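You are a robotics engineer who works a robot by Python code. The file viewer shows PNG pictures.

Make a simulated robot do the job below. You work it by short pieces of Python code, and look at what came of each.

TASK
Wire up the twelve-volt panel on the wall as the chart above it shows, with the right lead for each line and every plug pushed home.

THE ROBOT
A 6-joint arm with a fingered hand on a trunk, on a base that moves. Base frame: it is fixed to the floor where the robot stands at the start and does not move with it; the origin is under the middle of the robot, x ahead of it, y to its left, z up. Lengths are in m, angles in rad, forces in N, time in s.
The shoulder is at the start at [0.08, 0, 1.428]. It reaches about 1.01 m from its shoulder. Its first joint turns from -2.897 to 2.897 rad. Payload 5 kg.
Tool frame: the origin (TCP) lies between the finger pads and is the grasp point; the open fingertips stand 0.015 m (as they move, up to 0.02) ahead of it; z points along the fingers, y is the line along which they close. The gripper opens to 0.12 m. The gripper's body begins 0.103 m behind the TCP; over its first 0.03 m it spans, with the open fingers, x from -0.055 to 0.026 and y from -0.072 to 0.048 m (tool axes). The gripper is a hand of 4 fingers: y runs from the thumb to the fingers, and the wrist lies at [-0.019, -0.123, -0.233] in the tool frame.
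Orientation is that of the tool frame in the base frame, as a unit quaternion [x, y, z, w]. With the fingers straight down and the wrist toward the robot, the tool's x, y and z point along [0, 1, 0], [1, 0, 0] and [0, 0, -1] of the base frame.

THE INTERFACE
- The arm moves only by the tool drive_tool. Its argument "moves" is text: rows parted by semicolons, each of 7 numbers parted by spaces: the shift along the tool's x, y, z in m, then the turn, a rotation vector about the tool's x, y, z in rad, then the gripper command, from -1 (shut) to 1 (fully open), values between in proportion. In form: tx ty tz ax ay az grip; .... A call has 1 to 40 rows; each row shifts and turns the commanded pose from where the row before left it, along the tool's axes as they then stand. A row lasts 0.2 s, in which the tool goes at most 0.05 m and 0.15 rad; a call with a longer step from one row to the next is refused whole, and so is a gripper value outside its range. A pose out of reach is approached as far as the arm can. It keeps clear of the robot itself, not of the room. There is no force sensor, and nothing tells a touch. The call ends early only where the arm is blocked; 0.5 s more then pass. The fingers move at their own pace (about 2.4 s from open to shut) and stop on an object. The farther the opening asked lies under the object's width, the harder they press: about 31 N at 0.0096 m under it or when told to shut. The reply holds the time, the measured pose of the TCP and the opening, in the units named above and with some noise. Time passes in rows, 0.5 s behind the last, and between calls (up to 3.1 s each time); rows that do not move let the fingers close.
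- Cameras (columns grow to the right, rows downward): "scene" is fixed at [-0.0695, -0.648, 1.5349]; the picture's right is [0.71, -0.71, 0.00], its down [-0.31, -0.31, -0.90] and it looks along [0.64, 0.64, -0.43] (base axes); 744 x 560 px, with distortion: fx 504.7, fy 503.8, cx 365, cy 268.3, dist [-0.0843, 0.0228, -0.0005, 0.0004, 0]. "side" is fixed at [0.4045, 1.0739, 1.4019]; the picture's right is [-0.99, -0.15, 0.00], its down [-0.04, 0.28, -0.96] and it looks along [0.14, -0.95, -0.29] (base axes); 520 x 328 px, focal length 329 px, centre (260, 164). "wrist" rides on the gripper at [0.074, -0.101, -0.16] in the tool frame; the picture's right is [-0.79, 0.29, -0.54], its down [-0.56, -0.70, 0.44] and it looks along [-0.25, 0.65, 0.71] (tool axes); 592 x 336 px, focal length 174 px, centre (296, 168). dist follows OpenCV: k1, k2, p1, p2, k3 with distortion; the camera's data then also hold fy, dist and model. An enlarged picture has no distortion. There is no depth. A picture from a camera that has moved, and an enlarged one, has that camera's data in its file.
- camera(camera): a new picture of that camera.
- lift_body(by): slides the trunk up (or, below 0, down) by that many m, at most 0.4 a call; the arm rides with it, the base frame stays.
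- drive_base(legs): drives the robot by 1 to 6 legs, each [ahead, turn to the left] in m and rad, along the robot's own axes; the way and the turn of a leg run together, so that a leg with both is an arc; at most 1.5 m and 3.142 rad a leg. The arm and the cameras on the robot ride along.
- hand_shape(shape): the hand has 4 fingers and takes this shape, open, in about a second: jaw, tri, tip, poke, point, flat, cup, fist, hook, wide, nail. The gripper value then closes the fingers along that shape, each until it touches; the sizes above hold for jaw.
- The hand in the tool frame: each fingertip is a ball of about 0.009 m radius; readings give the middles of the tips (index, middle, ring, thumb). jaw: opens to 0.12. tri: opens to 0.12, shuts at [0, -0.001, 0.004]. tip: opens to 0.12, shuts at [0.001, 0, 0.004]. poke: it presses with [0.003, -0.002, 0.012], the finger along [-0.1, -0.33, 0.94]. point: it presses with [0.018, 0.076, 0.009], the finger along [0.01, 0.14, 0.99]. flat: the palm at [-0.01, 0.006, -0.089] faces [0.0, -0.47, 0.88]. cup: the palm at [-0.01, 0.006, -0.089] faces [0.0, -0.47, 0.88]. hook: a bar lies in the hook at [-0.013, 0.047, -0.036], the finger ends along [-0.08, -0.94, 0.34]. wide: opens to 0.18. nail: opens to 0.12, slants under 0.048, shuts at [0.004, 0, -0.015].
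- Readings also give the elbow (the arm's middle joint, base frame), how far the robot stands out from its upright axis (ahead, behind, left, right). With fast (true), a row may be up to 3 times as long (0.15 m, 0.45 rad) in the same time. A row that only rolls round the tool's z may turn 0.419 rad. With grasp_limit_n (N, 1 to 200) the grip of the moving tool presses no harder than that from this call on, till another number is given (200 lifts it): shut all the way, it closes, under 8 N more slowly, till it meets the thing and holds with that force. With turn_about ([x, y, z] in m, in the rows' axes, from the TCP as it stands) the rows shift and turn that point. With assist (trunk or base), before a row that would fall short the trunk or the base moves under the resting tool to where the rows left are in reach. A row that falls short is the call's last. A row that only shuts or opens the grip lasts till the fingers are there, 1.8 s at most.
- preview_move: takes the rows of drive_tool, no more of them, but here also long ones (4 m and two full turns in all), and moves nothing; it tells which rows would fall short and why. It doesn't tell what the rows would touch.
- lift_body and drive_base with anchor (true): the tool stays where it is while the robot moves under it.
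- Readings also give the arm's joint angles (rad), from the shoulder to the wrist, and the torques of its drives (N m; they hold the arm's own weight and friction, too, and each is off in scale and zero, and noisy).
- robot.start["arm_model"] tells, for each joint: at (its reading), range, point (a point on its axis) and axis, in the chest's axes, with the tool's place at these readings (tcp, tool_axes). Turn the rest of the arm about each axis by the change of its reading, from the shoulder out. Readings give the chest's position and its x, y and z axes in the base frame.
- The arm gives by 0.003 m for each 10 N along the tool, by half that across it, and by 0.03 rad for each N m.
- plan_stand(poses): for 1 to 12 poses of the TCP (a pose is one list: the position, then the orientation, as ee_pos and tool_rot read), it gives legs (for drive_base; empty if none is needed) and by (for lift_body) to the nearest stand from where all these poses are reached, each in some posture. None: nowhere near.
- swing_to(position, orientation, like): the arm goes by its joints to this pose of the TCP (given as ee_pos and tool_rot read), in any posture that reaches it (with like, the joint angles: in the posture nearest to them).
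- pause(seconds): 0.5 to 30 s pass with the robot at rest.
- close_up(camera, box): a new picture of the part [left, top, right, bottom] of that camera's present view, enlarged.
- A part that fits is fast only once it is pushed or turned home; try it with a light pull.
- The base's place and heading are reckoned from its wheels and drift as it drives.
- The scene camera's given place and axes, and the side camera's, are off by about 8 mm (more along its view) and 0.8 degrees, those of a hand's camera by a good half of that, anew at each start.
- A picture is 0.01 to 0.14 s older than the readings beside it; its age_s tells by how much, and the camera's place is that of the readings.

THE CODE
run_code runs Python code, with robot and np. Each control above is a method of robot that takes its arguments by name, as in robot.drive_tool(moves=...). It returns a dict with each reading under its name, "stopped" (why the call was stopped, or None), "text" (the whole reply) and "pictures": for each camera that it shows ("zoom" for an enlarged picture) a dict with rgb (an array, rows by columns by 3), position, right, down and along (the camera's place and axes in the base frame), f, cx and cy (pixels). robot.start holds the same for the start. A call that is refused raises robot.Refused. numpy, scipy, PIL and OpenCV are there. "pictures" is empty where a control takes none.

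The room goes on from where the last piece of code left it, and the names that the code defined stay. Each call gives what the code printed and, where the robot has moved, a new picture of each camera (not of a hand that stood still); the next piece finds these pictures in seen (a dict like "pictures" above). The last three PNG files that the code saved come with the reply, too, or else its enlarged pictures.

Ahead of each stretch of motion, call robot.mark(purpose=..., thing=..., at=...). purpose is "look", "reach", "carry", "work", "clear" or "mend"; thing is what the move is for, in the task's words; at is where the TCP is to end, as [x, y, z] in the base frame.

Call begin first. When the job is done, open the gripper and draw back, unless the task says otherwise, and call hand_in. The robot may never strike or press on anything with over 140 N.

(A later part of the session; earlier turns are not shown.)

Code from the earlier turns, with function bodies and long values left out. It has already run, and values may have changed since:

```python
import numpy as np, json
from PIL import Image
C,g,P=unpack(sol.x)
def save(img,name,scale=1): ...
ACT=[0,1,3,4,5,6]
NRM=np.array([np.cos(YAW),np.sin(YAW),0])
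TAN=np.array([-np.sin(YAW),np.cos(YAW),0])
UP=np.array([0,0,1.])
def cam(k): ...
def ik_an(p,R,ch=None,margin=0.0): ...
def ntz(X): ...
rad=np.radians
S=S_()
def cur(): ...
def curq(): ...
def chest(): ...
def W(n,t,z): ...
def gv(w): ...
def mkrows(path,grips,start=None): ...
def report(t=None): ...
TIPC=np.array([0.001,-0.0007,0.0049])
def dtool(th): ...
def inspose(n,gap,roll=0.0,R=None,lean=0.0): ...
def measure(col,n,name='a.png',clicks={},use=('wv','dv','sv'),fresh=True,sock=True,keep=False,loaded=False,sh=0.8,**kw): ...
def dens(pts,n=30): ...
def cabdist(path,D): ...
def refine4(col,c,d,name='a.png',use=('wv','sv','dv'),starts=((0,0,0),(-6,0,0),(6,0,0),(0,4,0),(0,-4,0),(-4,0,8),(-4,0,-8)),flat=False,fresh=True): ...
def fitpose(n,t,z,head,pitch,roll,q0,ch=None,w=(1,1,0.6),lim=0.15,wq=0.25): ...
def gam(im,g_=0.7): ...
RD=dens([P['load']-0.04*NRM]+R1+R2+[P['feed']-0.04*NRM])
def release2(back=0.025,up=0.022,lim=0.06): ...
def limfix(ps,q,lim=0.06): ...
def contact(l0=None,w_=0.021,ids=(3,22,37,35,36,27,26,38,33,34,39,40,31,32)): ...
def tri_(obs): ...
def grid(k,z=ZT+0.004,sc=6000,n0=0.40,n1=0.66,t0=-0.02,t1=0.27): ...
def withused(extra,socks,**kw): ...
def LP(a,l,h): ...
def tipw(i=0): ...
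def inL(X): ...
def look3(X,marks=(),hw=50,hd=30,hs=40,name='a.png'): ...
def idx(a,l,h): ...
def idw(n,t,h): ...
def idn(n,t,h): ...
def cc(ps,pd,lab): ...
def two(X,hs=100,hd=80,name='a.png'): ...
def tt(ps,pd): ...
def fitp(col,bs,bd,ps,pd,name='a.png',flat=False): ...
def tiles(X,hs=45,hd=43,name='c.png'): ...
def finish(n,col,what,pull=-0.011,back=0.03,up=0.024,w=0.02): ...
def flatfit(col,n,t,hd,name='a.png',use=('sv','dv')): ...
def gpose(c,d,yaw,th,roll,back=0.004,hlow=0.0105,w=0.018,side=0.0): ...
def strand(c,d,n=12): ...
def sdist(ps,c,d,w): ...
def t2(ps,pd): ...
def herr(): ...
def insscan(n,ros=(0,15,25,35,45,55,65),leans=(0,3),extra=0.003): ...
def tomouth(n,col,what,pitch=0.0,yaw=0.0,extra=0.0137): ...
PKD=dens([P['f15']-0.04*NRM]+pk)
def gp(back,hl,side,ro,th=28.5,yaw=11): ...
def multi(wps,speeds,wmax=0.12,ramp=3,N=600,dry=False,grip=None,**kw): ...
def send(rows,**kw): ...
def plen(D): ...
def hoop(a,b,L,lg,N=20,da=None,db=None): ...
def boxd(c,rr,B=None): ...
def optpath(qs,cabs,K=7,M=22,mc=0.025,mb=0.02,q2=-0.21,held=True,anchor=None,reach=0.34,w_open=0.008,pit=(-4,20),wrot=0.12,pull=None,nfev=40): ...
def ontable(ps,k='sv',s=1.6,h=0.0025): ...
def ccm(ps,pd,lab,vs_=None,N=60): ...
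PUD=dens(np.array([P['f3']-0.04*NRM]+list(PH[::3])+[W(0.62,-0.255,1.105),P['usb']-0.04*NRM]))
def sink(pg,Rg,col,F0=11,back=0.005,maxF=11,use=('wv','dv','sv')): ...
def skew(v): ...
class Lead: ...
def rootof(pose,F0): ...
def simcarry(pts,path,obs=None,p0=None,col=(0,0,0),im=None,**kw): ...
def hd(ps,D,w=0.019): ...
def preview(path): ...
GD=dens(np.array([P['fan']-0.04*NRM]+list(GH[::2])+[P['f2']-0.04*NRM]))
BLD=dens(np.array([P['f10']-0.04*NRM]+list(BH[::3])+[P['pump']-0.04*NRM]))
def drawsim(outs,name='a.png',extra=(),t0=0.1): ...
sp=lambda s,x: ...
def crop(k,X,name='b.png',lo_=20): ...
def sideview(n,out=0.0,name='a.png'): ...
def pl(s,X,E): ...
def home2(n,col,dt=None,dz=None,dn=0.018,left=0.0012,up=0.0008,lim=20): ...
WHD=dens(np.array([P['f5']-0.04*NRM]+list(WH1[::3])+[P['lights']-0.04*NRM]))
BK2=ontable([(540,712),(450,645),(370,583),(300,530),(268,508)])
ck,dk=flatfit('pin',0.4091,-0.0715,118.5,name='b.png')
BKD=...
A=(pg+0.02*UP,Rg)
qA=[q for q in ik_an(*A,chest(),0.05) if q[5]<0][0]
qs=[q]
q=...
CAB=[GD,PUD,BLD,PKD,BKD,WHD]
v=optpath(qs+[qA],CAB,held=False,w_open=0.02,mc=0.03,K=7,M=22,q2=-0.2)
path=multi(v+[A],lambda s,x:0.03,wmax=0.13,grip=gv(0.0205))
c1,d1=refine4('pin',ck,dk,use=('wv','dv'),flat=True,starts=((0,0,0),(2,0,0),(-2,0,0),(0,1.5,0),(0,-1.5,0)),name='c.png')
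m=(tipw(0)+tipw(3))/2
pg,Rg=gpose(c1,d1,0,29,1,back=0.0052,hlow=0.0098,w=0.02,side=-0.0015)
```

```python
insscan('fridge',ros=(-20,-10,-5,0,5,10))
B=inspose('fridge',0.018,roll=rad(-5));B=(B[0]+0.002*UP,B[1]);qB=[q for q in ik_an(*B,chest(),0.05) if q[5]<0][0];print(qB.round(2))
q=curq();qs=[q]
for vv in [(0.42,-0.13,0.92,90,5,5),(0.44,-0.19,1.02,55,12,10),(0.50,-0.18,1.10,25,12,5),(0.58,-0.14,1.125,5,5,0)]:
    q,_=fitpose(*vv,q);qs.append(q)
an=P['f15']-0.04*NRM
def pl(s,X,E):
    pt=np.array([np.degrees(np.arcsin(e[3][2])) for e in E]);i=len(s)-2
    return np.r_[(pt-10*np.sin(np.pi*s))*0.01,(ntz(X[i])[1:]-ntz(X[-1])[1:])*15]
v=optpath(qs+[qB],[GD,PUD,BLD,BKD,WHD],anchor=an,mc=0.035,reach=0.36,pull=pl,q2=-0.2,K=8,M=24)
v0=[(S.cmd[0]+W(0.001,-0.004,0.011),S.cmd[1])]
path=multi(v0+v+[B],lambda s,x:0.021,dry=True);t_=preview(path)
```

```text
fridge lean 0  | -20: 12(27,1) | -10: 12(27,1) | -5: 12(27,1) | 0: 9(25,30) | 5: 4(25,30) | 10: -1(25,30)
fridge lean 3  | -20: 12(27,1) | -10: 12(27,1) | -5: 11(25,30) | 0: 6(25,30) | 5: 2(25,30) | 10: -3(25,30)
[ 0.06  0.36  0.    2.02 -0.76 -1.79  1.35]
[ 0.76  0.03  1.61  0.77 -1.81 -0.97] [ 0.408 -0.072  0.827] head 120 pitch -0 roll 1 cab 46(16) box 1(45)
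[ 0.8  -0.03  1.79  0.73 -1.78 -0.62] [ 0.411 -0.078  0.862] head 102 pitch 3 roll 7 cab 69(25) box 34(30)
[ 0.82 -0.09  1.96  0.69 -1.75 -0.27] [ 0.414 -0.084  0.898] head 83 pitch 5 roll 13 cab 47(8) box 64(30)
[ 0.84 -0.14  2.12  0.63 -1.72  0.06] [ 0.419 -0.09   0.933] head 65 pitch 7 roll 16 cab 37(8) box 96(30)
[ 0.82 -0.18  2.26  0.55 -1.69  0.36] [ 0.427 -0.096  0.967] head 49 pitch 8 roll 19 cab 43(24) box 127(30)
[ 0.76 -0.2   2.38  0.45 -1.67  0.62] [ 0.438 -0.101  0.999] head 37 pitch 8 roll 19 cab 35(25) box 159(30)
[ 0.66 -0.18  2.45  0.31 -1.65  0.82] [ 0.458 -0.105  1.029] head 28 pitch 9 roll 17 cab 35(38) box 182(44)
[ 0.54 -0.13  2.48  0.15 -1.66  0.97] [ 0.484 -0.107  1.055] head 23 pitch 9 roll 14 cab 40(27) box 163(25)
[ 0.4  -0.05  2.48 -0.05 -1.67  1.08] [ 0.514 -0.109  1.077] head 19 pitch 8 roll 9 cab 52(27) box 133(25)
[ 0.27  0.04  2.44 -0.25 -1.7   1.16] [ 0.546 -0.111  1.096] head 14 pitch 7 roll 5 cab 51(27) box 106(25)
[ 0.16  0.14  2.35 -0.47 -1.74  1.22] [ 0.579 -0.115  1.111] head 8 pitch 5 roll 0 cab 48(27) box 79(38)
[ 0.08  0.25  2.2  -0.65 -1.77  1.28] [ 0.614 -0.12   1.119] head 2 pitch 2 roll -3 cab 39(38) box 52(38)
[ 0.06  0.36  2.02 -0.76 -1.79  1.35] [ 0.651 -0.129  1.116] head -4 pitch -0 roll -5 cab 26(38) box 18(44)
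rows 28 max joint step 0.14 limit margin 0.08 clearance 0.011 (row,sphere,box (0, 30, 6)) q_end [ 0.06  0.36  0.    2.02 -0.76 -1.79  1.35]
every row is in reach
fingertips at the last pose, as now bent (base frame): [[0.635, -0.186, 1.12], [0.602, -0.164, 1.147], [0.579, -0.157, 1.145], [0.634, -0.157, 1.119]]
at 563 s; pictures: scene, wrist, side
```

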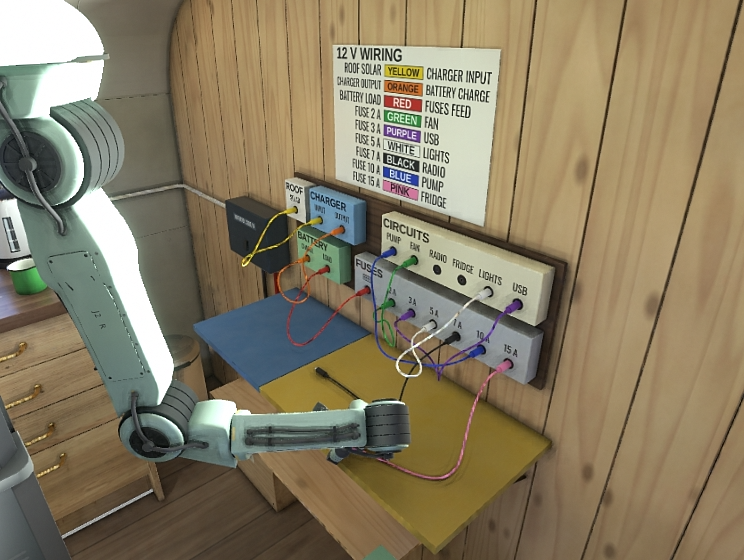

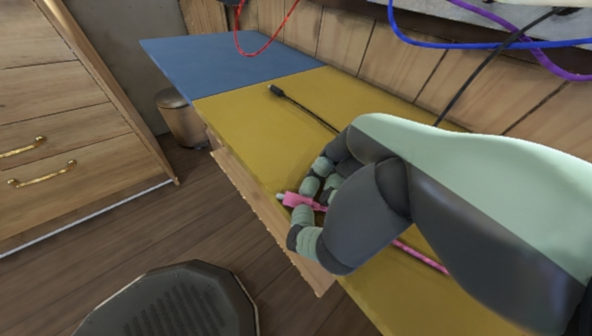

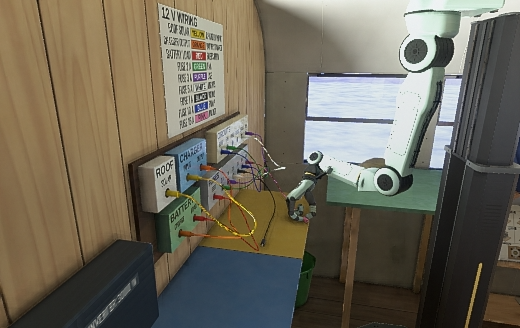

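```python
def pl(s,X,E):
    pt=np.array([np.degrees(np.arcsin(e[3][2])) for e in E]);i=len(s)-2;tt=X@TAN;wz=np.exp(-((X[:,2]-1.04)/0.05)**2)*(s>0.3)*(s<0.75)
    return np.r_[(pt-10*np.sin(np.pi*s))*0.01,(ntz(X[i])[1:]-ntz(X[-1])[1:])*12,(tt+0.205)*8*np.exp(-((s-0.55)/0.1)**2)]
v=optpath(qs+[qB],[GD,PUD,BLD,BKD,WHD],anchor=an,mc=0.03,reach=0.36,pull=pl,q2=-0.2,K=8,M=24)
path=multi(v0+v+[B],lambda s,x:0.021,dry=True);t_=preview(path)
```

```text
[ 0.76  0.03  1.61  0.77 -1.81 -0.97] [ 0.408 -0.072  0.827] head 120 pitch -0 roll 1 cab 46(16) box 1(45)
[ 0.84  0.01  1.74  0.75 -1.78 -0.67] [ 0.417 -0.101  0.861] head 102 pitch 3 roll 6 cab 60(25) box 34(30)
[ 0.9  -0.01  1.86  0.73 -1.75 -0.37] [ 0.426 -0.128  0.896] head 83 pitch 5 roll 10 cab 39(8) box 64(30)
[ 0.95 -0.03  1.98  0.69 -1.72 -0.08] [ 0.437 -0.154  0.93 ] head 66 pitch 7 roll 12 cab 49(8) box 95(30)
[ 0.96 -0.04  2.09  0.62 -1.68  0.2 ] [ 0.448 -0.177  0.964] head 51 pitch 8 roll 14 cab 52(44) box 127(30)
[ 0.93 -0.04  2.19  0.53 -1.65  0.44] [ 0.463 -0.195  0.997] head 38 pitch 9 roll 14 cab 29(44) box 159(30)
[ 0.85 -0.02  2.27  0.39 -1.62  0.66] [ 0.483 -0.203  1.027] head 28 pitch 9 roll 13 cab 37(44) box 155(44)
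[ 0.73  0.    2.33  0.22 -1.62  0.84] [ 0.507 -0.201  1.055] head 21 pitch 8 roll 11 cab 55(44) box 134(44)
[ 0.57  0.05  2.36  0.02 -1.63  0.98] [ 0.534 -0.188  1.08 ] head 16 pitch 7 roll 7 cab 36(44) box 101(44)
[ 0.4   0.1   2.36 -0.2  -1.67  1.09] [ 0.561 -0.169  1.1  ] head 12 pitch 6 roll 3 cab 30(44) box 74(44)
[ 0.24  0.18  2.3  -0.43 -1.72  1.18] [ 0.59  -0.148  1.115] head 8 pitch 4 roll -0 cab 31(27) box 59(44)
[ 0.12  0.27  2.19 -0.63 -1.76  1.26] [ 0.62  -0.134  1.121] head 2 pitch 2 roll -3 cab 29(27) box 41(27)
[ 0.06  0.36  2.02 -0.76 -1.79  1.35] [ 0.651 -0.129  1.116] head -4 pitch -0 roll -5 cab 26(38) box 18(44)
rows 27 max joint step 0.13 limit margin 0.18 clearance 0.011 (row,sphere,box (0, 30, 6)) q_end [ 0.06  0.36  0.    2.02 -0.76 -1.79  1.35]
every row is in reach
fingertips at the last pose, as now bent (base frame): [[0.634, -0.186, 1.12], [0.602, -0.163, 1.147], [0.578, -0.157, 1.145], [0.633, -0.157, 1.119]]
at 563 s; pictures: scene, wrist, side
```

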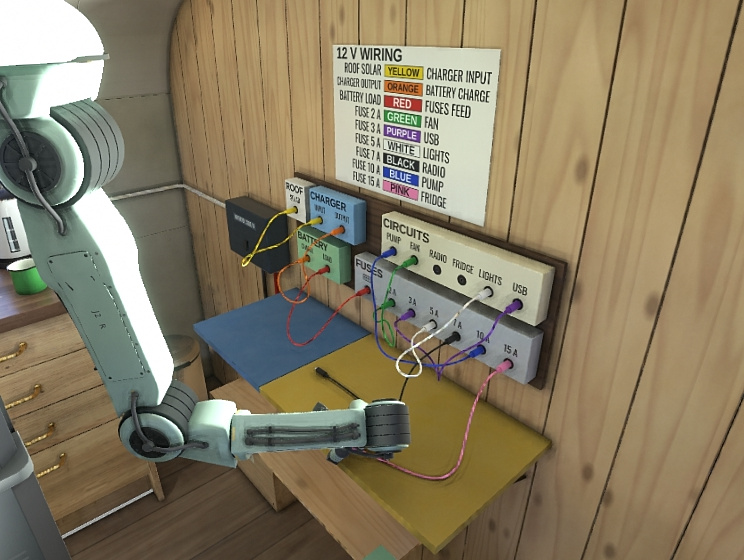

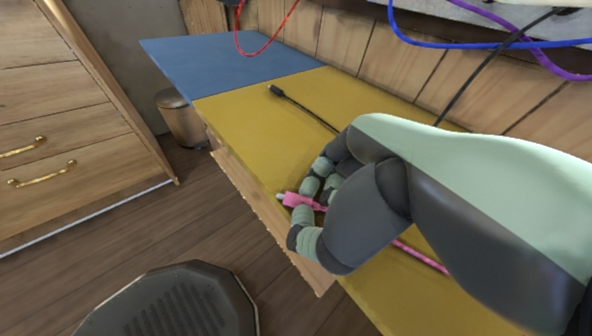

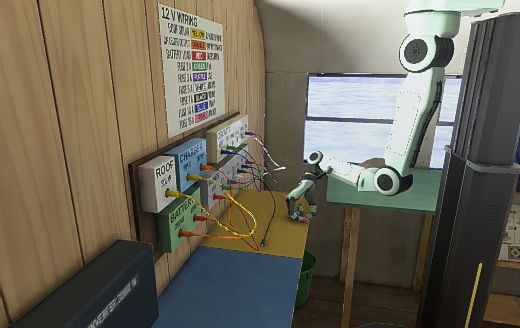

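```python
robot.mark(purpose='carry',thing='pink lead: second plug to FRIDGE',at=B[0].round(3).tolist())
S.L0=S.log[-1]
send(['0 0 0 0 0 0 -1']+mkrows(path,-1,S.cmd),grasp_limit_n=13);report(B)
f=measure('pin','fridge')
xy=crop('dv',S.f['c']+0.02*S.f['d'],lo_=5)
```

```text
t=568.9 ntz [ 0.6488 -0.1311  1.1059] open 0.0062 err mm [0.9 1.  0.9] rot [-4.  3. -0.] tips [0.005, 0.0119, -0.0138] [0.0028, -0.0144, -0.0174]
landmark f10 [1. 0.] [83]
landmark f7 [0.4 0.4] [103]
landmark f5 [ 0.6 -0.4] [106]
socket in wrist view (array([3.7, 4.1]), 0.78) others ['radio', 'f10_p', 'f7_p', 'f5_p']
dir [ 0.999  0.032 -0.007] hand err [ 0.8 -0.5  0.2] n [84, 43] sd tip [0.1  0.24 0.14] tip-sock mm [-16.    1.3   0.8]
plug centre from tips mm: along 7.9 side -1.2 below 5.5 tips apart 26.6 tilt 29.0
crop 193 120
at 569 s; pictures: scene, wrist, side, a.png, b.png
```

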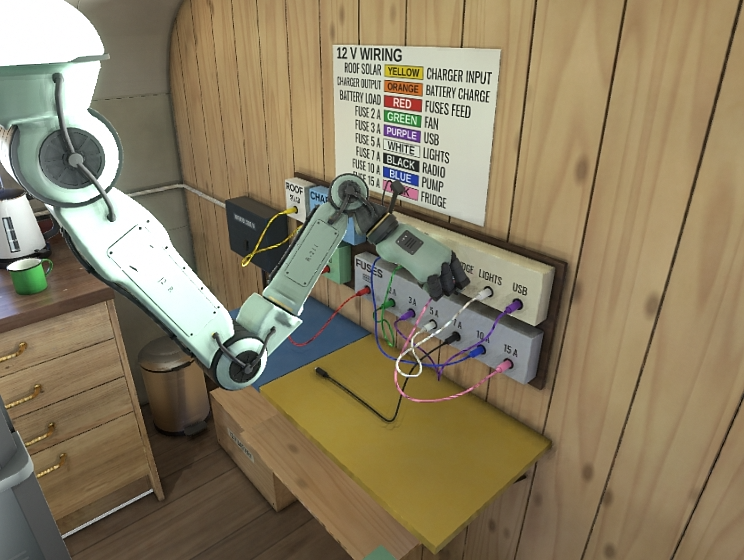

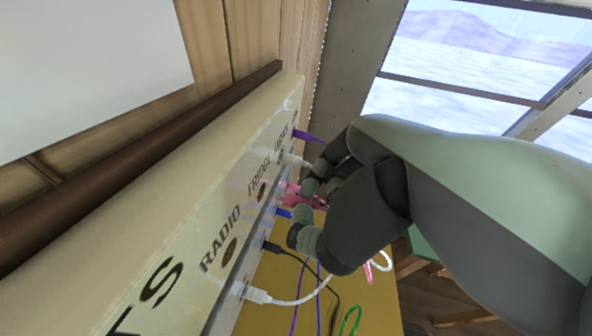

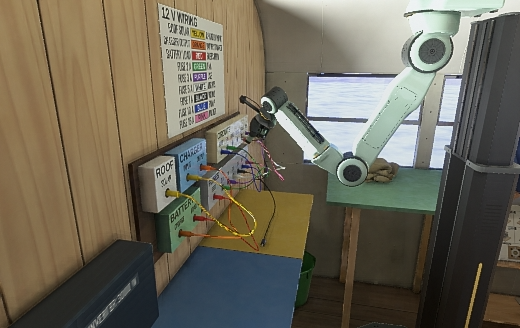

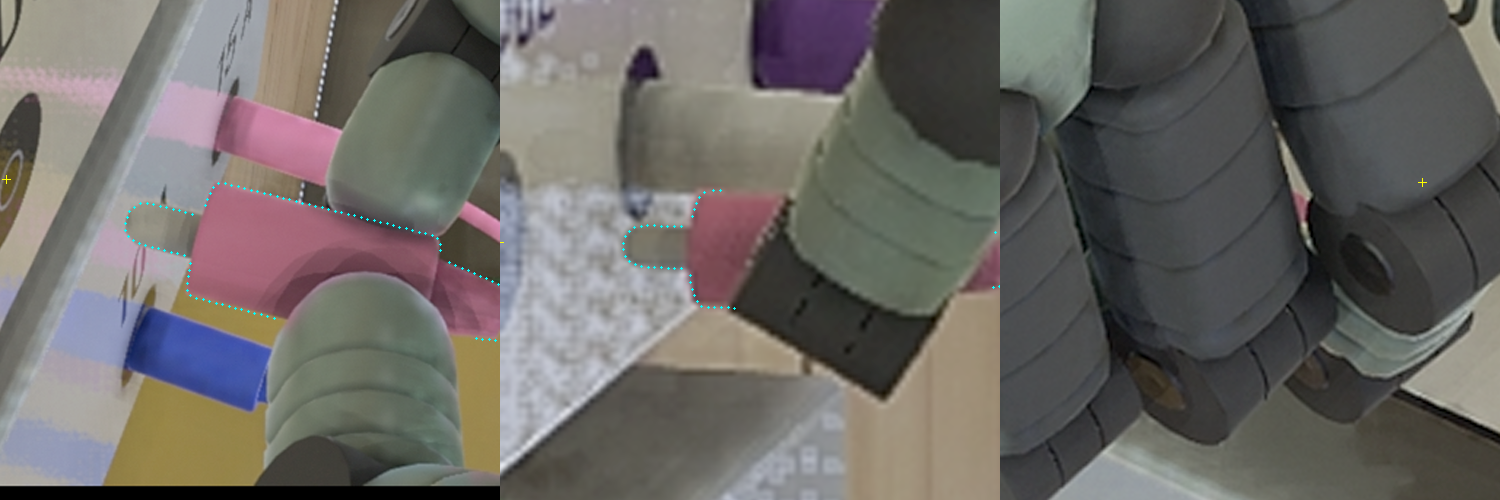

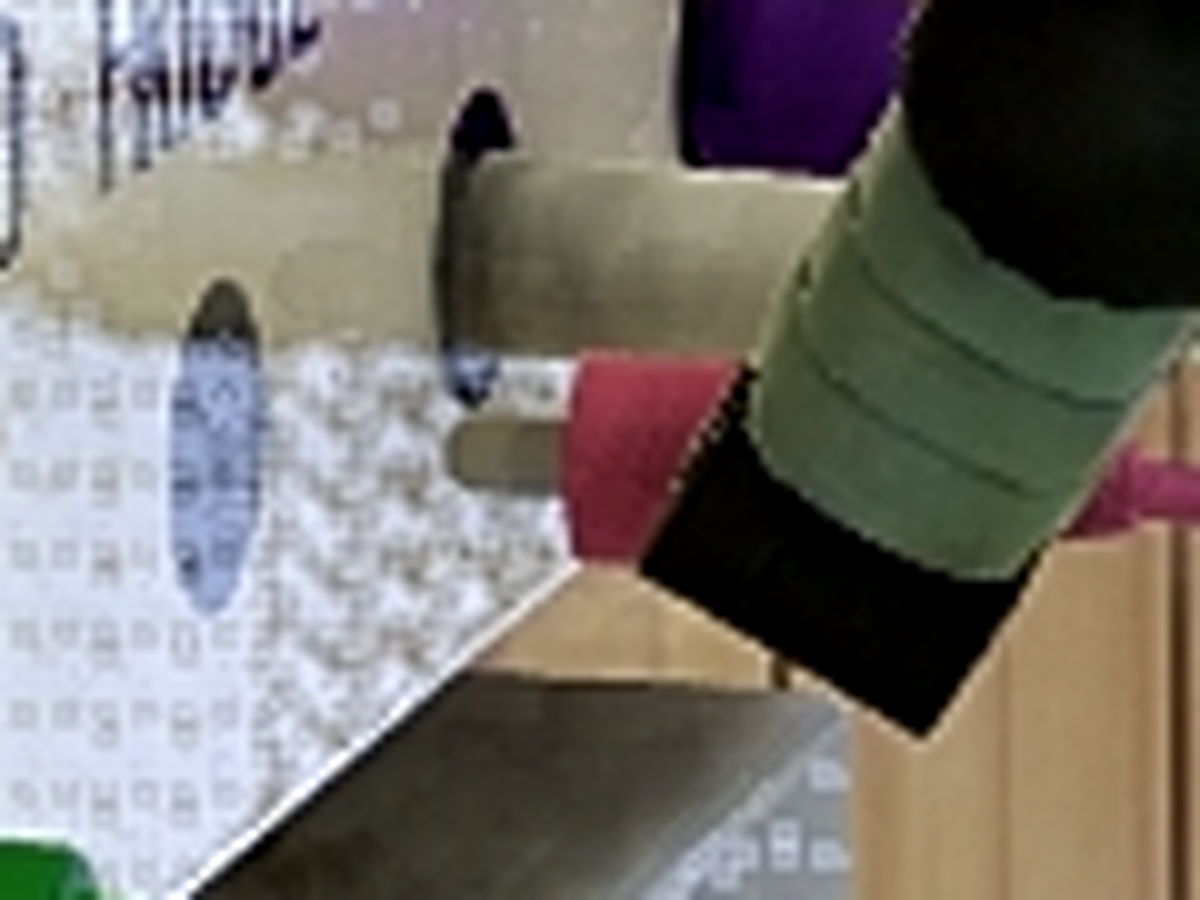

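```python
f=measure('pin','fridge',fresh=False,clicks={1:xy+np.array([48.5,45.5]),('r',1):xy+np.array([114.0,49.0])})
f=tomouth('fridge','pin','pink lead: push the plug into FRIDGE',pitch=0.3,yaw=0.3)
```

```text
socket in wrist view (array([3.7, 4.1]), 0.78) others ['radio', 'f10_p', 'f7_p', 'f5_p']
dir [0.999 0.041 0.008] hand err [ 0.8 -0.5  0.2] n [86, 43] sd tip [0.09 0.23 0.12] tip-sock mm [-15.9   1.3   0.9]
plug centre from tips mm: along 7.9 side -1.0 below 5.9 tips apart 26.6 tilt 28.1
q [ 0.05  0.39  0.    1.96 -0.78 -1.79  1.39] clear at home (np.float64(0.01454580118607891), (np.int64(22), np.int64(1)))
rows 2 max joint step 0.03 limit margin 0.22 clearance 0.021 (row,sphere,box (1, 25, 31)) q_end [ 0.05  0.39  0.    1.96 -0.78 -1.79  1.39]
t=570.0 ntz [ 0.663  -0.1314  1.1029] open 0.0062 err mm [ 1.4  0.8 -1.3] rot [-4.  3.  1.] tips [0.005, 0.0119, -0.0138] [0.0028, -0.0144, -0.0174]
landmark f10 [0.8 0. ] [52]
landmark f7 [0.4 0. ] [99]
landmark f5 [ 0.2 -0.6] [107]
socket in wrist view (array([2.9, 5.7]), 0.51) others ['radio', 'f10_p', 'f7_p', 'f5_p']
dir [1.    0.005 0.005] hand err [ 0.7 -0.8  0.5] n [86, 43, 91, 44] sd tip [0.09 0.19 0.12] tip-sock mm [-2.  -0.5 -1.3]
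plug centre from tips mm: along 7.8 side -1.0 below 5.9 tips apart 26.6 tilt 28.2
at 570 s; pictures: scene, wrist, side, a.png
```

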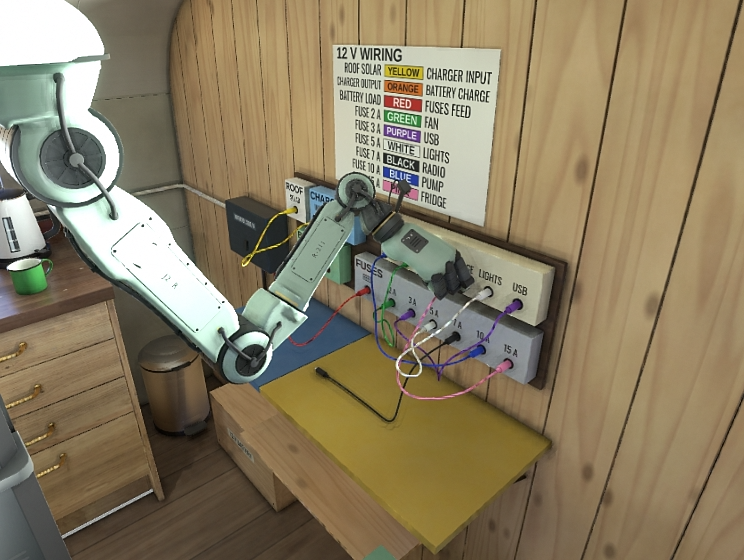

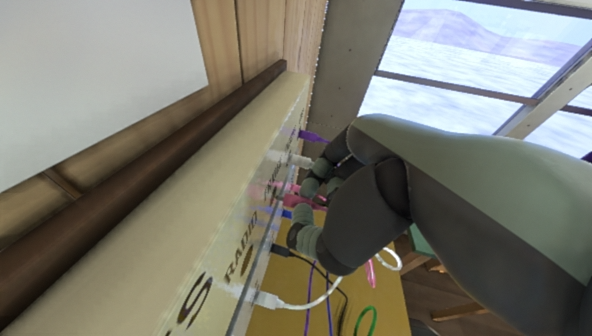

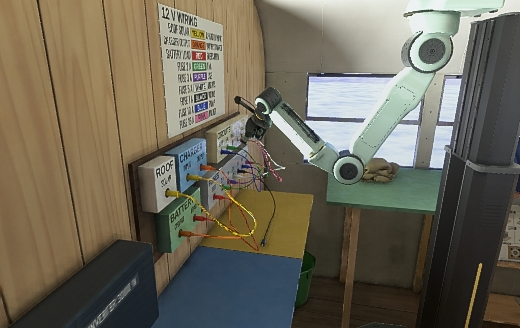

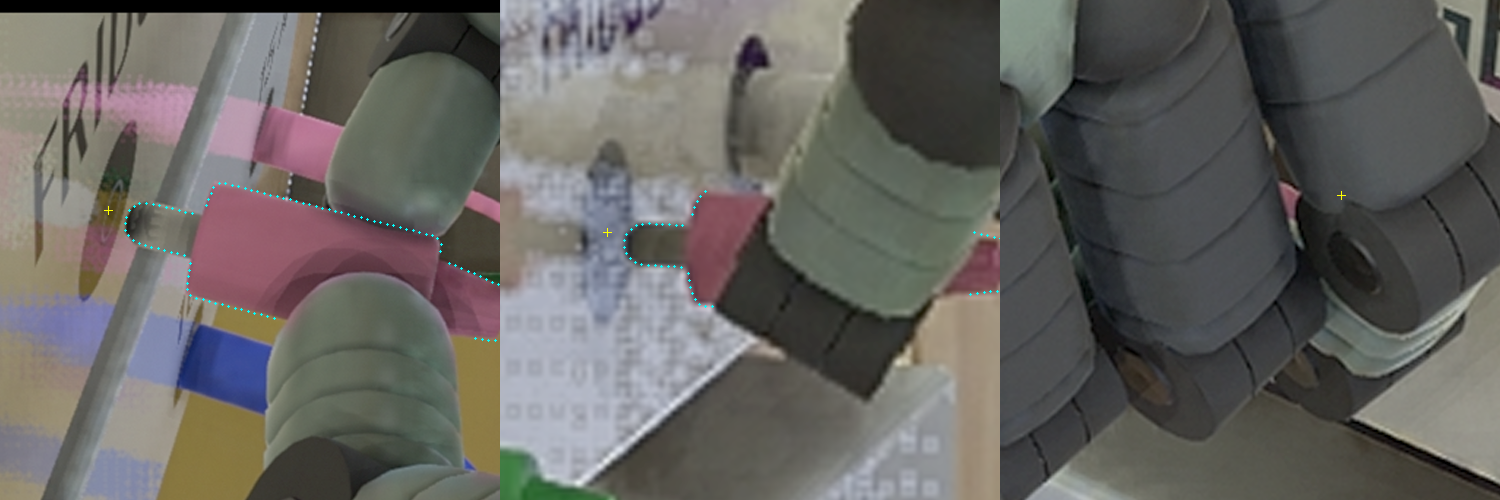

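```python
home2('fridge','pin',dn=0.0178,up=0.0)
```

```text
rows 7 max joint step 0.01 limit margin 0.22 clearance 0.008 (row,sphere,box (6, 22, 1)) q_end [ 0.04  0.43  0.    1.9  -0.78 -1.77  1.41]
t=571.7 ntz [ 0.6768 -0.1307  1.1047] open 0.0062 err mm [-4.6 -0.1 -0.8] rot [-6. -2.  0.] tips [0.005, 0.0119, -0.0138] [0.0008, -0.0141, -0.0166]
force [9.3 0.7 0.6]
tips [-19.1 -11.8   5.8] [-22.7  14.3   3.8]
at 572 s; pictures: scene, wrist, side, b.png, c.png
```

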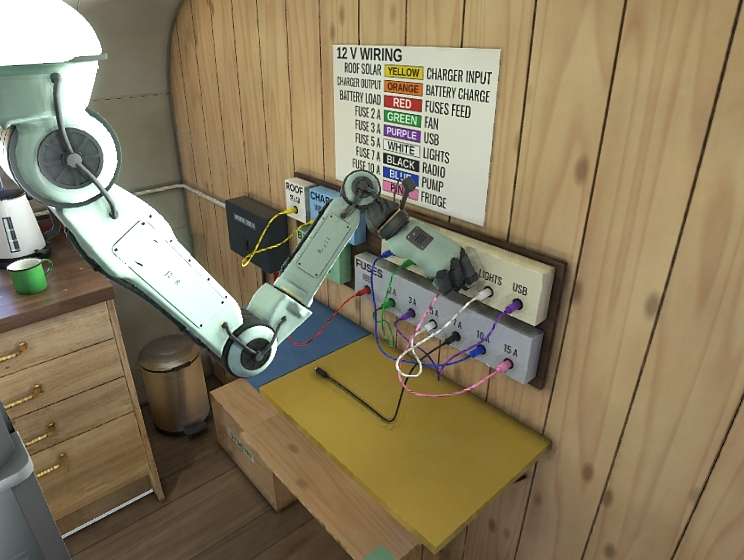

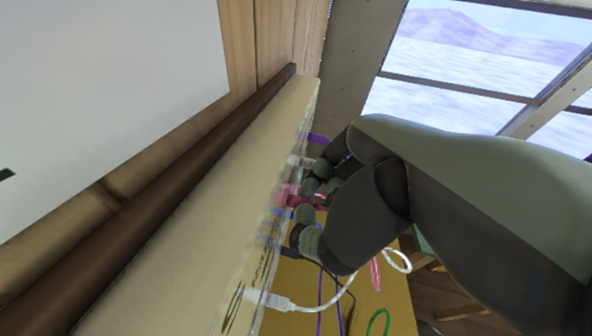

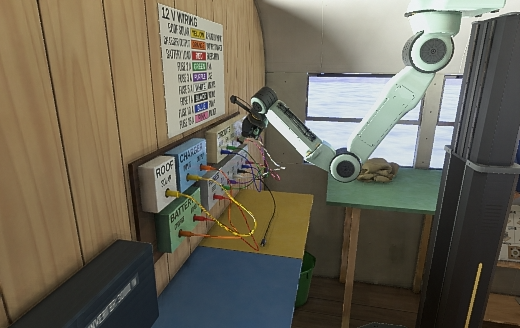

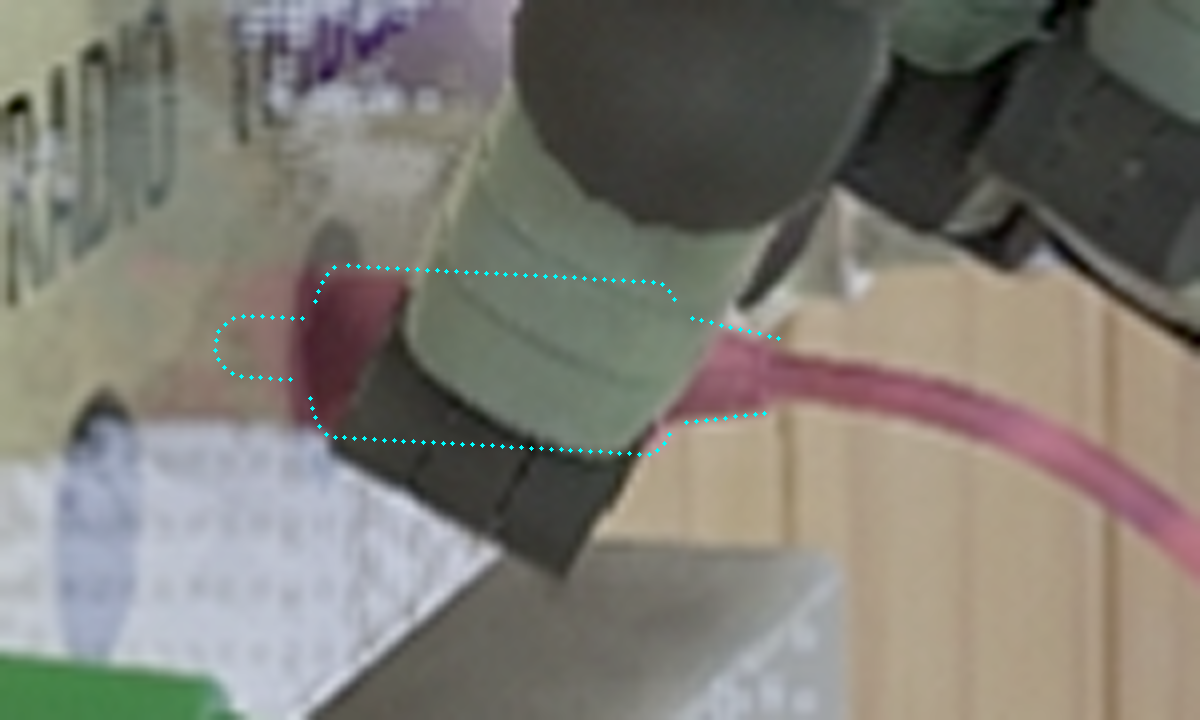

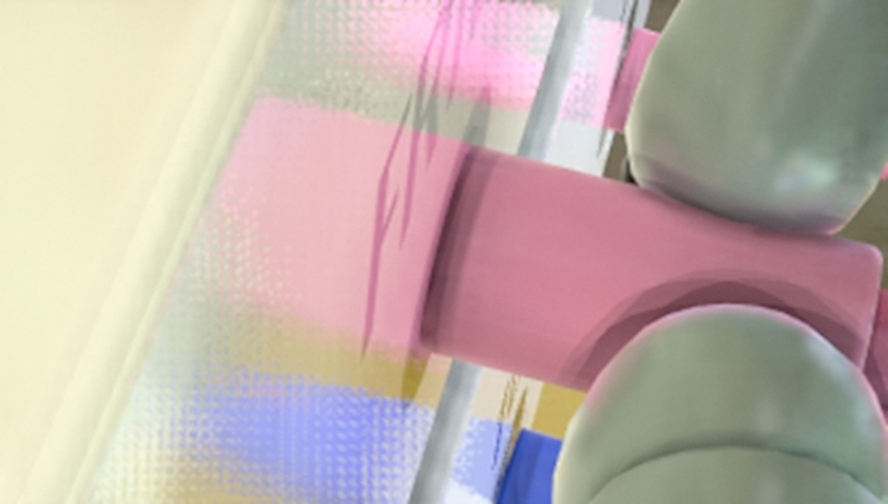

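```python
S.dt=cur()[1].T@NRM;S.ct=cur()[1].T@(P['fridge']-0.014*NRM-cur()[0]);print(S.dt,S.ct)
print(finish('fridge','pin','pink lead in FRIDGE',pull=-0.0105,w=0.018))
i1=np.array(Image.open('b.png'));save(i1,'c.png')
two(W(0.55,-0.07,0.97),hs=125,hd=75);vs=[cam('sv'),cam('dv')]
```

```text
[ 0.8757 -0.0543  0.4798] [ 0.0066 -0.0007 -0.0076]
rows 4 max joint step 0.01 limit margin 0.23 clearance 0.011 (row,sphere,box (0, 22, 1)) q_end [ 0.04  0.42  0.    1.92 -0.78 -1.78  1.4 ]
t=573.0 ntz [ 0.6733 -0.1302  1.1047] open 0.0056 err mm [ 2.3  0.3 -0.8] rot [-3.  0.  5.] tips [0.0049, 0.0115, -0.0143] [0.0032, -0.014, -0.0164]
pull force [-5.3  1.3  0. ]
rows 4 max joint step 0.04 limit margin 0.15 clearance 0.022 (row,sphere,box (0, 22, 1)) q_end [ 0.04  0.39  0.    2.05 -0.8  -1.86  1.33]
t=575.6 ntz [ 0.6397 -0.1283  1.1276] open 0.0187 err mm [-1.3  0.2 -1.8] rot [-3. -2. -1.] tips [0.0045, 0.0175, -0.014] [0.0025, -0.0203, -0.0161]
(np.float64(-0.26), array([ 0.998, -0.052,  0.047]), [101, 43])
True
at 576 s; pictures: scene, wrist, side, c.png, a.png, b.png
```

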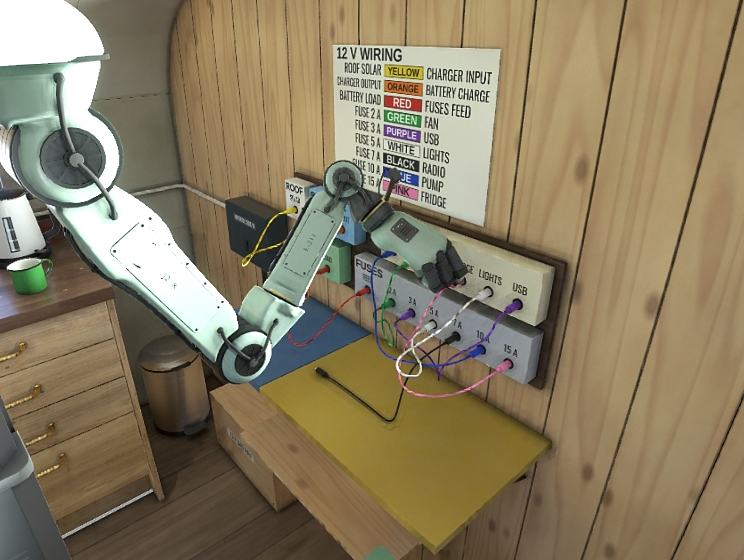

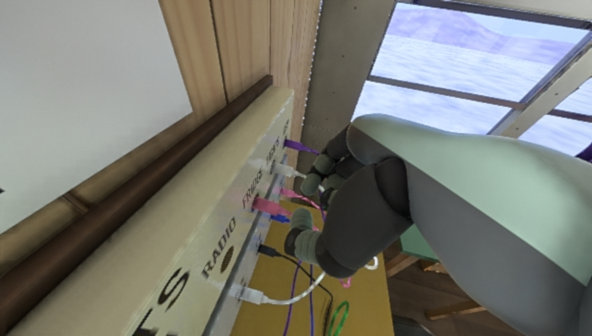

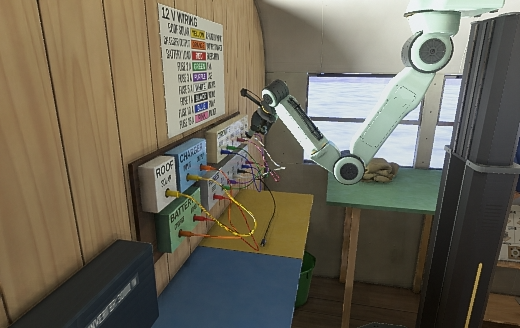

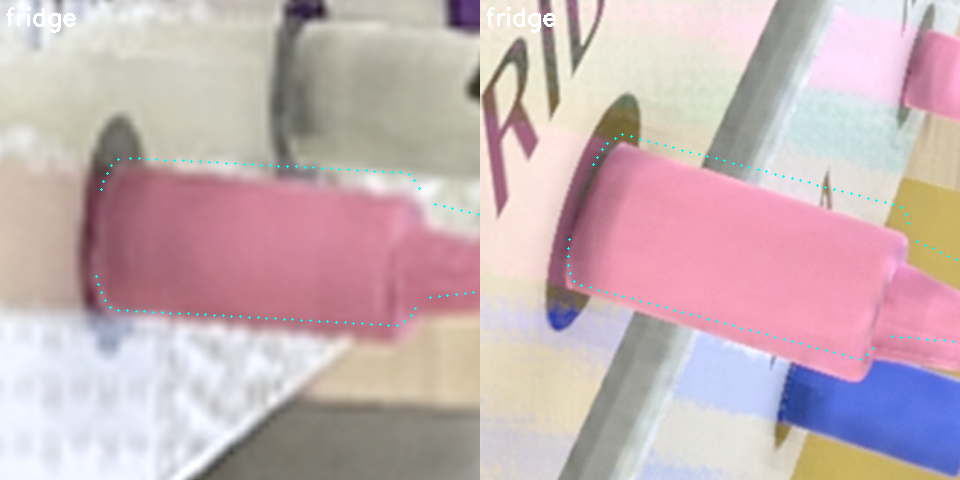

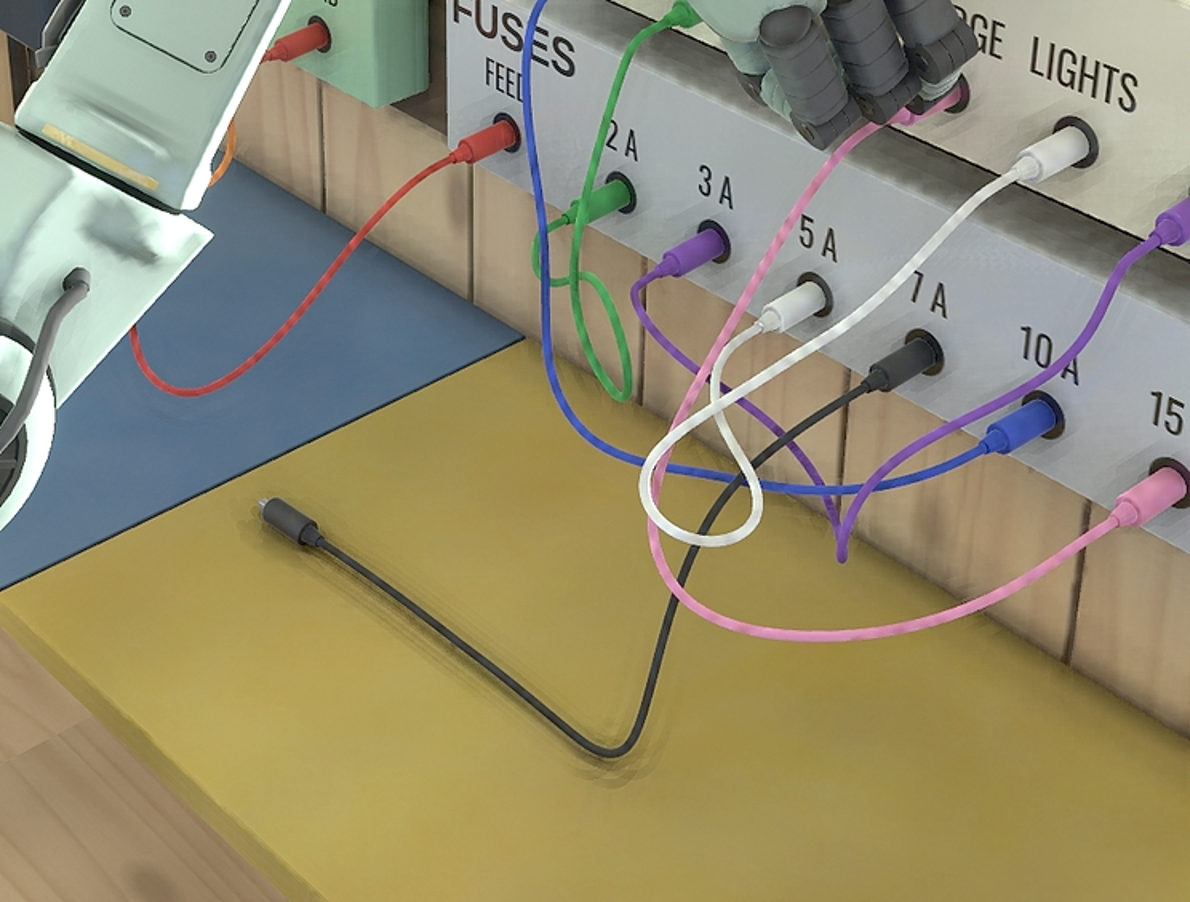

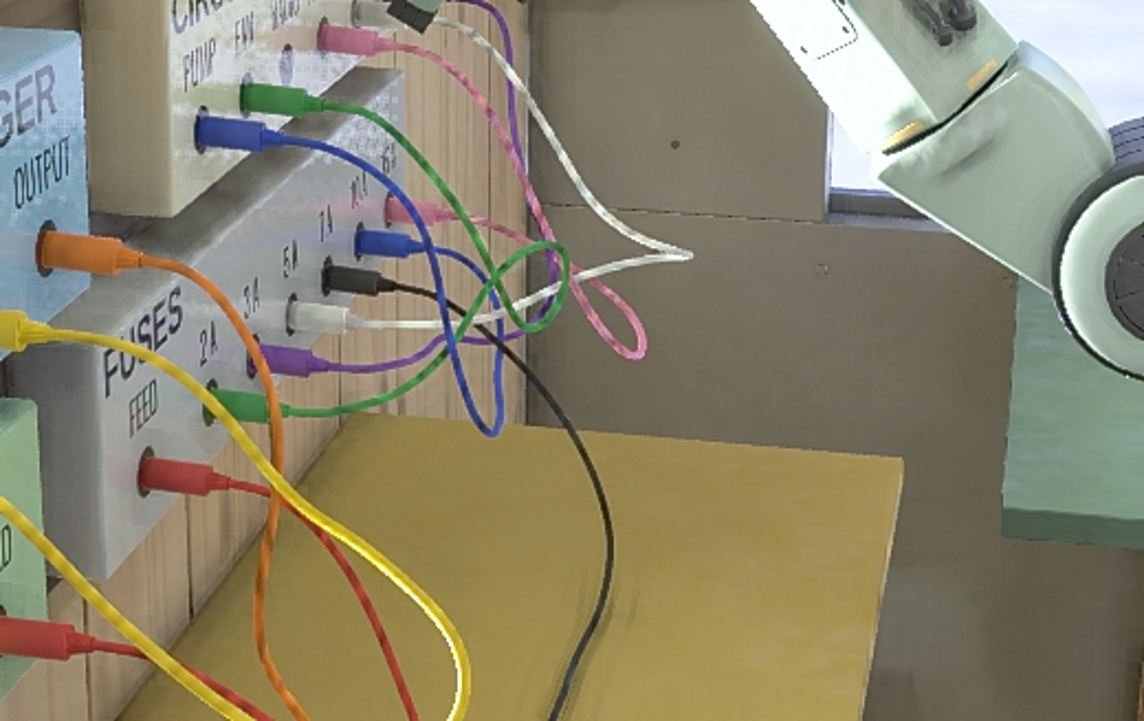

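```python
PK1=ccm([(1118,520),(1060,558),(980,602),(890,630),(800,636),(720,620),(672,585),(654,530),(662,460),(700,380),(750,290),(800,205),(845,147),(890,120)],[(452,216),(500,228),(550,255),(600,285),(630,312),(641,338),(634,356),(610,342),(580,300),(550,240),(520,175),(490,110),(450,67),(395,46)],'pin')
PKD=dens(np.array([P['f15']-0.04*NRM]+list(PK1[::3])+[P['fridge']-0.04*NRM]))
ck2,dk2=flatfit('bla',0.5318,0.1297,89,name='c.png')
for th in (24,27,30):
  for yaw in (0,-8):
    ps=gpose(ck2,dk2,yaw,th,-1,back=0.0055,hlow=0.0098,w=0.02);sol=[q for q in ik_an(*ps,chest(),0.05) if q[5]<0];Ts=[ps,(ps[0]+0.02*UP,ps[1])]
    print(th,yaw,sol[0][ACT].round(2),[cabdist(Ts,D) for D in (RD,GD,BLD)])
for th in (20,23,26,29):
    S.th=rad(th);S.dt=dtool(S.th);S.dt=S.dt+np.array([0,-0.05,0]);S.dt/=np.linalg.norm(S.dt);S.ct=TIPC+0.0065*S.dt+0.0065*np.array([-np.sin(S.th),0,np.cos(S.th)]);print(th)
    insscan('radio',ros=(-15,-10,-5,-2,0,3,6,10),leans=(0,))
    print([[q[ACT].round(2)[4] for q in ik_an(*inspose('radio',0.018,roll=rad(ro)),chest(),0.0) if q[5]<0] for ro in (-5,0,5)])
```

```text
pin len 0.435 maxerr 0.0034 [[656, -257, 984], [617, -251, 977], [580, -236, 965], [550, -211, 956], [531, -174, 947], [530, -131, 952], [549, -109, 982], [564, -111, 1009], [581, -116, 1040], [597, -122, 1071], [618, -126, 1099], [648, -128, 1111]]
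at [0.5319 0.1296 0.8266] moved [ 0.1 -0.1  0.1] heading 89.4 pitch -0.0 n [85, 66] wrist offs [ 0. -0.]
24 0 [ 0.06 -0.12  1.77  0.43 -1.   -0.02] [[0.064, 0.057], [0.09, 0.074], [0.071, 0.06]]
24 -8 [ 0.   -0.15  1.8   0.29 -0.93  0.2 ] [[0.068, 0.063], [0.091, 0.077], [0.076, 0.064]]
27 0 [ 0.09 -0.12  1.75  0.51 -1.   -0.06] [[0.068, 0.061], [0.091, 0.075], [0.071, 0.06]]
27 -8 [ 0.03 -0.16  1.79  0.37 -0.92  0.15] [[0.072, 0.067], [0.091, 0.077], [0.076, 0.064]]
30 0 [ 0.12 -0.11  1.73  0.58 -1.   -0.09] [[0.072, 0.065], [0.09, 0.076], [0.072, 0.06]]
30 -8 [ 0.06 -0.16  1.77  0.45 -0.91  0.11] [[0.077, 0.071], [0.091, 0.077], [0.078, 0.064]]
20
radio lean 0  | -15: -0(22,26) | -10: 0(22,26) | -5: 2(22,26) | -2: - | 0: - | 3: - | 6: - | 10: -
[[np.float64(-1.99)], [], []]
23
radio lean 0  | -15: -0(22,26) | -10: 0(22,26) | -5: 2(22,26) | -2: 4(22,26) | 0: 5(22,26) | 3: - | 6: - | 10: -
[[np.float64(-1.95)], [np.float64(-1.99)], []]
26
radio lean 0  | -15: -0(22,26) | -10: 0(22,26) | -5: 2(22,26) | -2: 3(22,26) | 0: 5(22,26) | 3: 7(22,26) | 6: - | 10: -
[[np.float64(-1.91)], [np.float64(-1.95)], [np.float64(-1.99)]]
29
radio lean 0  | -15: -0(22,26) | -10: 0(22,26) | -5: 2(22,26) | -2: 3(22,26) | 0: 4(22,26) | 3: 6(22,26) | 6: 6(25,30) | 10: 3(25,30)
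[[np.float64(-1.86)], [np.float64(-1.91)], [np.float64(-1.95)]]
at 576 s; pictures: c.png
```

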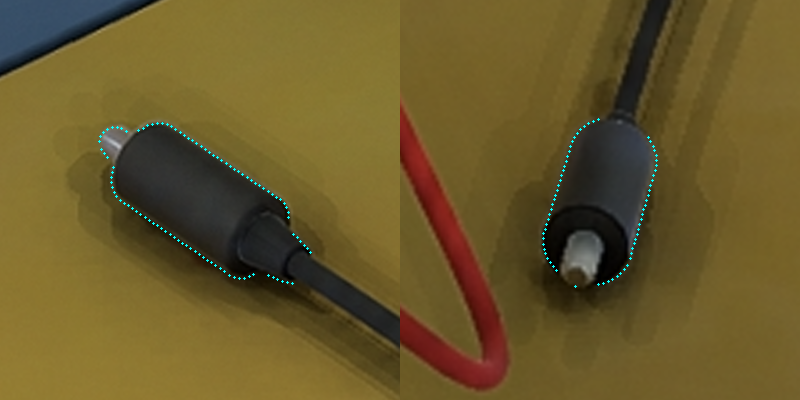

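```python
S.th=rad(31.5);S.dt=dtool(S.th);S.ct=TIPC+0.005*S.dt+0.005*np.array([-np.sin(S.th),0,np.cos(S.th)])
pg,Rg=gpose(ck2,dk2,0,31.5,-1,back=0.0055,hlow=0.0098,w=0.02);A=(pg+0.02*UP,Rg);qA=[q for q in ik_an(*A,chest(),0.05) if q[5]<0][0]
q=curq();qs=[q]
for vv in [(0.56,-0.09,1.13,15,0,0),(0.51,0.0,1.07,45,0,5),(0.505,0.07,0.96,72,0,0)]:
    q,_=fitpose(*vv,q);qs.append(q)
CAB=[GD,PUD,BLD,PKD,BKD,WHD,RD]
v=optpath(qs+[qA],CAB,held=False,w_open=0.02,mc=0.03,K=7,M=22,q2=-0.19)
path=multi(v+[A],lambda s,x:0.03,wmax=0.13,dry=True);t_=preview(path)
```

```text
[ 0.04  0.39  2.06 -0.81 -1.86  1.33] [ 0.642 -0.126  1.14 ] head -7 pitch -2 roll -5 cab 30(35) box 26(35)
[ 0.01  0.29  2.19 -0.75 -1.81  1.19] [ 0.615 -0.1    1.133] head 3 pitch -4 roll -8 cab 30(35) box 37(35)
[-0.02  0.18  2.3  -0.68 -1.75  1.05] [ 0.59  -0.074  1.12 ] head 14 pitch -7 roll -10 cab 39(27) box 56(27)
[-0.03  0.08  2.38 -0.58 -1.67  0.92] [ 0.567 -0.046  1.1  ] head 25 pitch -10 roll -12 cab 51(36) box 74(25)
[-0.04 -0.02  2.42 -0.47 -1.59  0.79] [ 0.546 -0.019  1.078] head 37 pitch -13 roll -12 cab 40(35) box 90(38)
[-0.04 -0.1   2.43 -0.35 -1.51  0.66] [0.529 0.007 1.052] head 47 pitch -16 roll -12 cab 32(27) box 88(25)
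[-0.03 -0.16  2.41 -0.21 -1.43  0.53] [0.516 0.033 1.023] head 58 pitch -18 roll -10 cab 30(25) box 100(25)
[-0.   -0.19  2.34 -0.06 -1.36  0.41] [0.511 0.056 0.99 ] head 68 pitch -18 roll -7 cab 32(25) box 99(25)
[ 0.03 -0.19  2.24  0.09 -1.28  0.28] [0.512 0.077 0.954] head 76 pitch -15 roll -5 cab 40(16) box 84(25)
[ 0.07 -0.18  2.11  0.26 -1.21  0.16] [0.516 0.096 0.918] head 82 pitch -11 roll -3 cab 30(16) box 84(25)
[ 0.1  -0.15  1.95  0.43 -1.13  0.04] [0.523 0.114 0.881] head 87 pitch -6 roll -2 cab 38(16) box 58(36)
[ 0.13 -0.11  1.78  0.6  -1.05 -0.07] [0.532 0.129 0.844] head 89 pitch 0 roll -1 cab 22(40) box 21(35)
rows 19 max joint step 0.11 limit margin 0.13 clearance 0.022 (row,sphere,box (18, 30, 6)) q_end [ 0.13 -0.11  0.    1.78  0.6  -1.05 -0.07]
every row is in reach
fingertips at the last pose, as now bent (base frame): [[0.556, 0.089, 0.846], [0.533, 0.054, 0.874], [0.53, 0.03, 0.871], [0.518, 0.087, 0.847]]
at 576 s; pictures: scene, wrist, side
```

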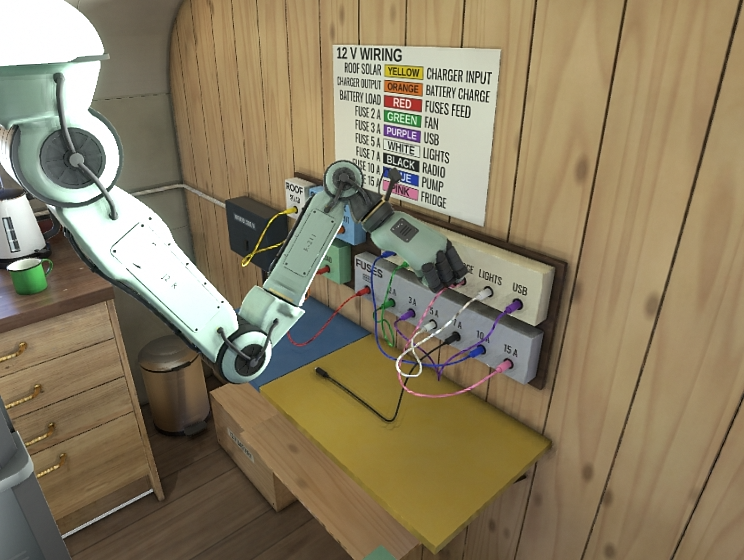

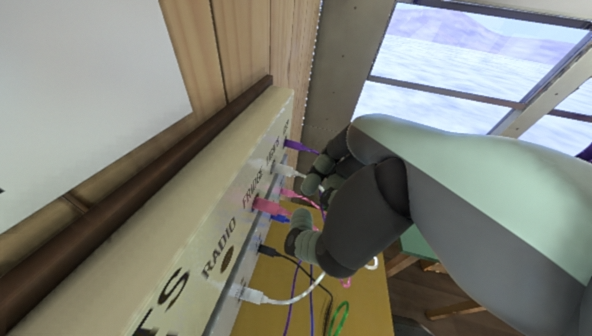

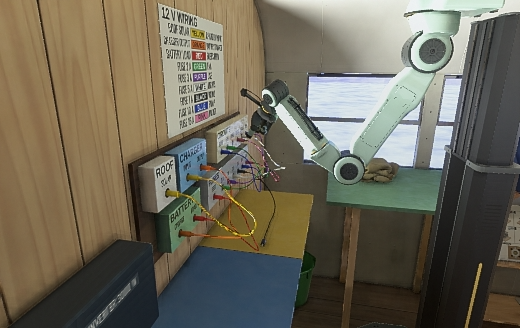

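```python
robot.mark(purpose='reach',thing='black lead: second plug',at=pg.round(3).tolist())
path=multi(v+[A],lambda s,x:0.03,wmax=0.13,grip=gv(0.0205))
c1,d1=refine4('bla',ck2,dk2,use=('wv','dv'),flat=True,starts=((0,0,0),(2,0,0),(-2,0,0),(0,1.5,0),(0,-1.5,0)),name='c.png')
m=(tipw(0)+tipw(3))/2;print('along',(c1-m)@d1*1000,'lat',(c1-m)@np.cross(UP,d1)*1000)
```

```text
rows 19 max joint step 0.11 limit margin 0.13 clearance 0.022 (row,sphere,box (18, 30, 6)) q_end [ 0.13 -0.11  0.    1.78  0.6  -1.05 -0.07]
t=580.1 ntz [0.5306 0.1295 0.8338] open 0.0197 err mm [-1.7  0.4 -0.5] rot [-6.  5.  3.] tips [0.0042, 0.0185, -0.0148] [0.0023, -0.0209, -0.0158]
at [0.532  0.1289 0.8266] moved [ 0.2 -0.7 -0.1] heading 89.4 pitch -0.1 n [64, 67] wrist offs [-0.3 -1.5]
along 4.501817029362124 lat -2.704351483590682
at 580 s; pictures: scene, wrist, side, c.png
```

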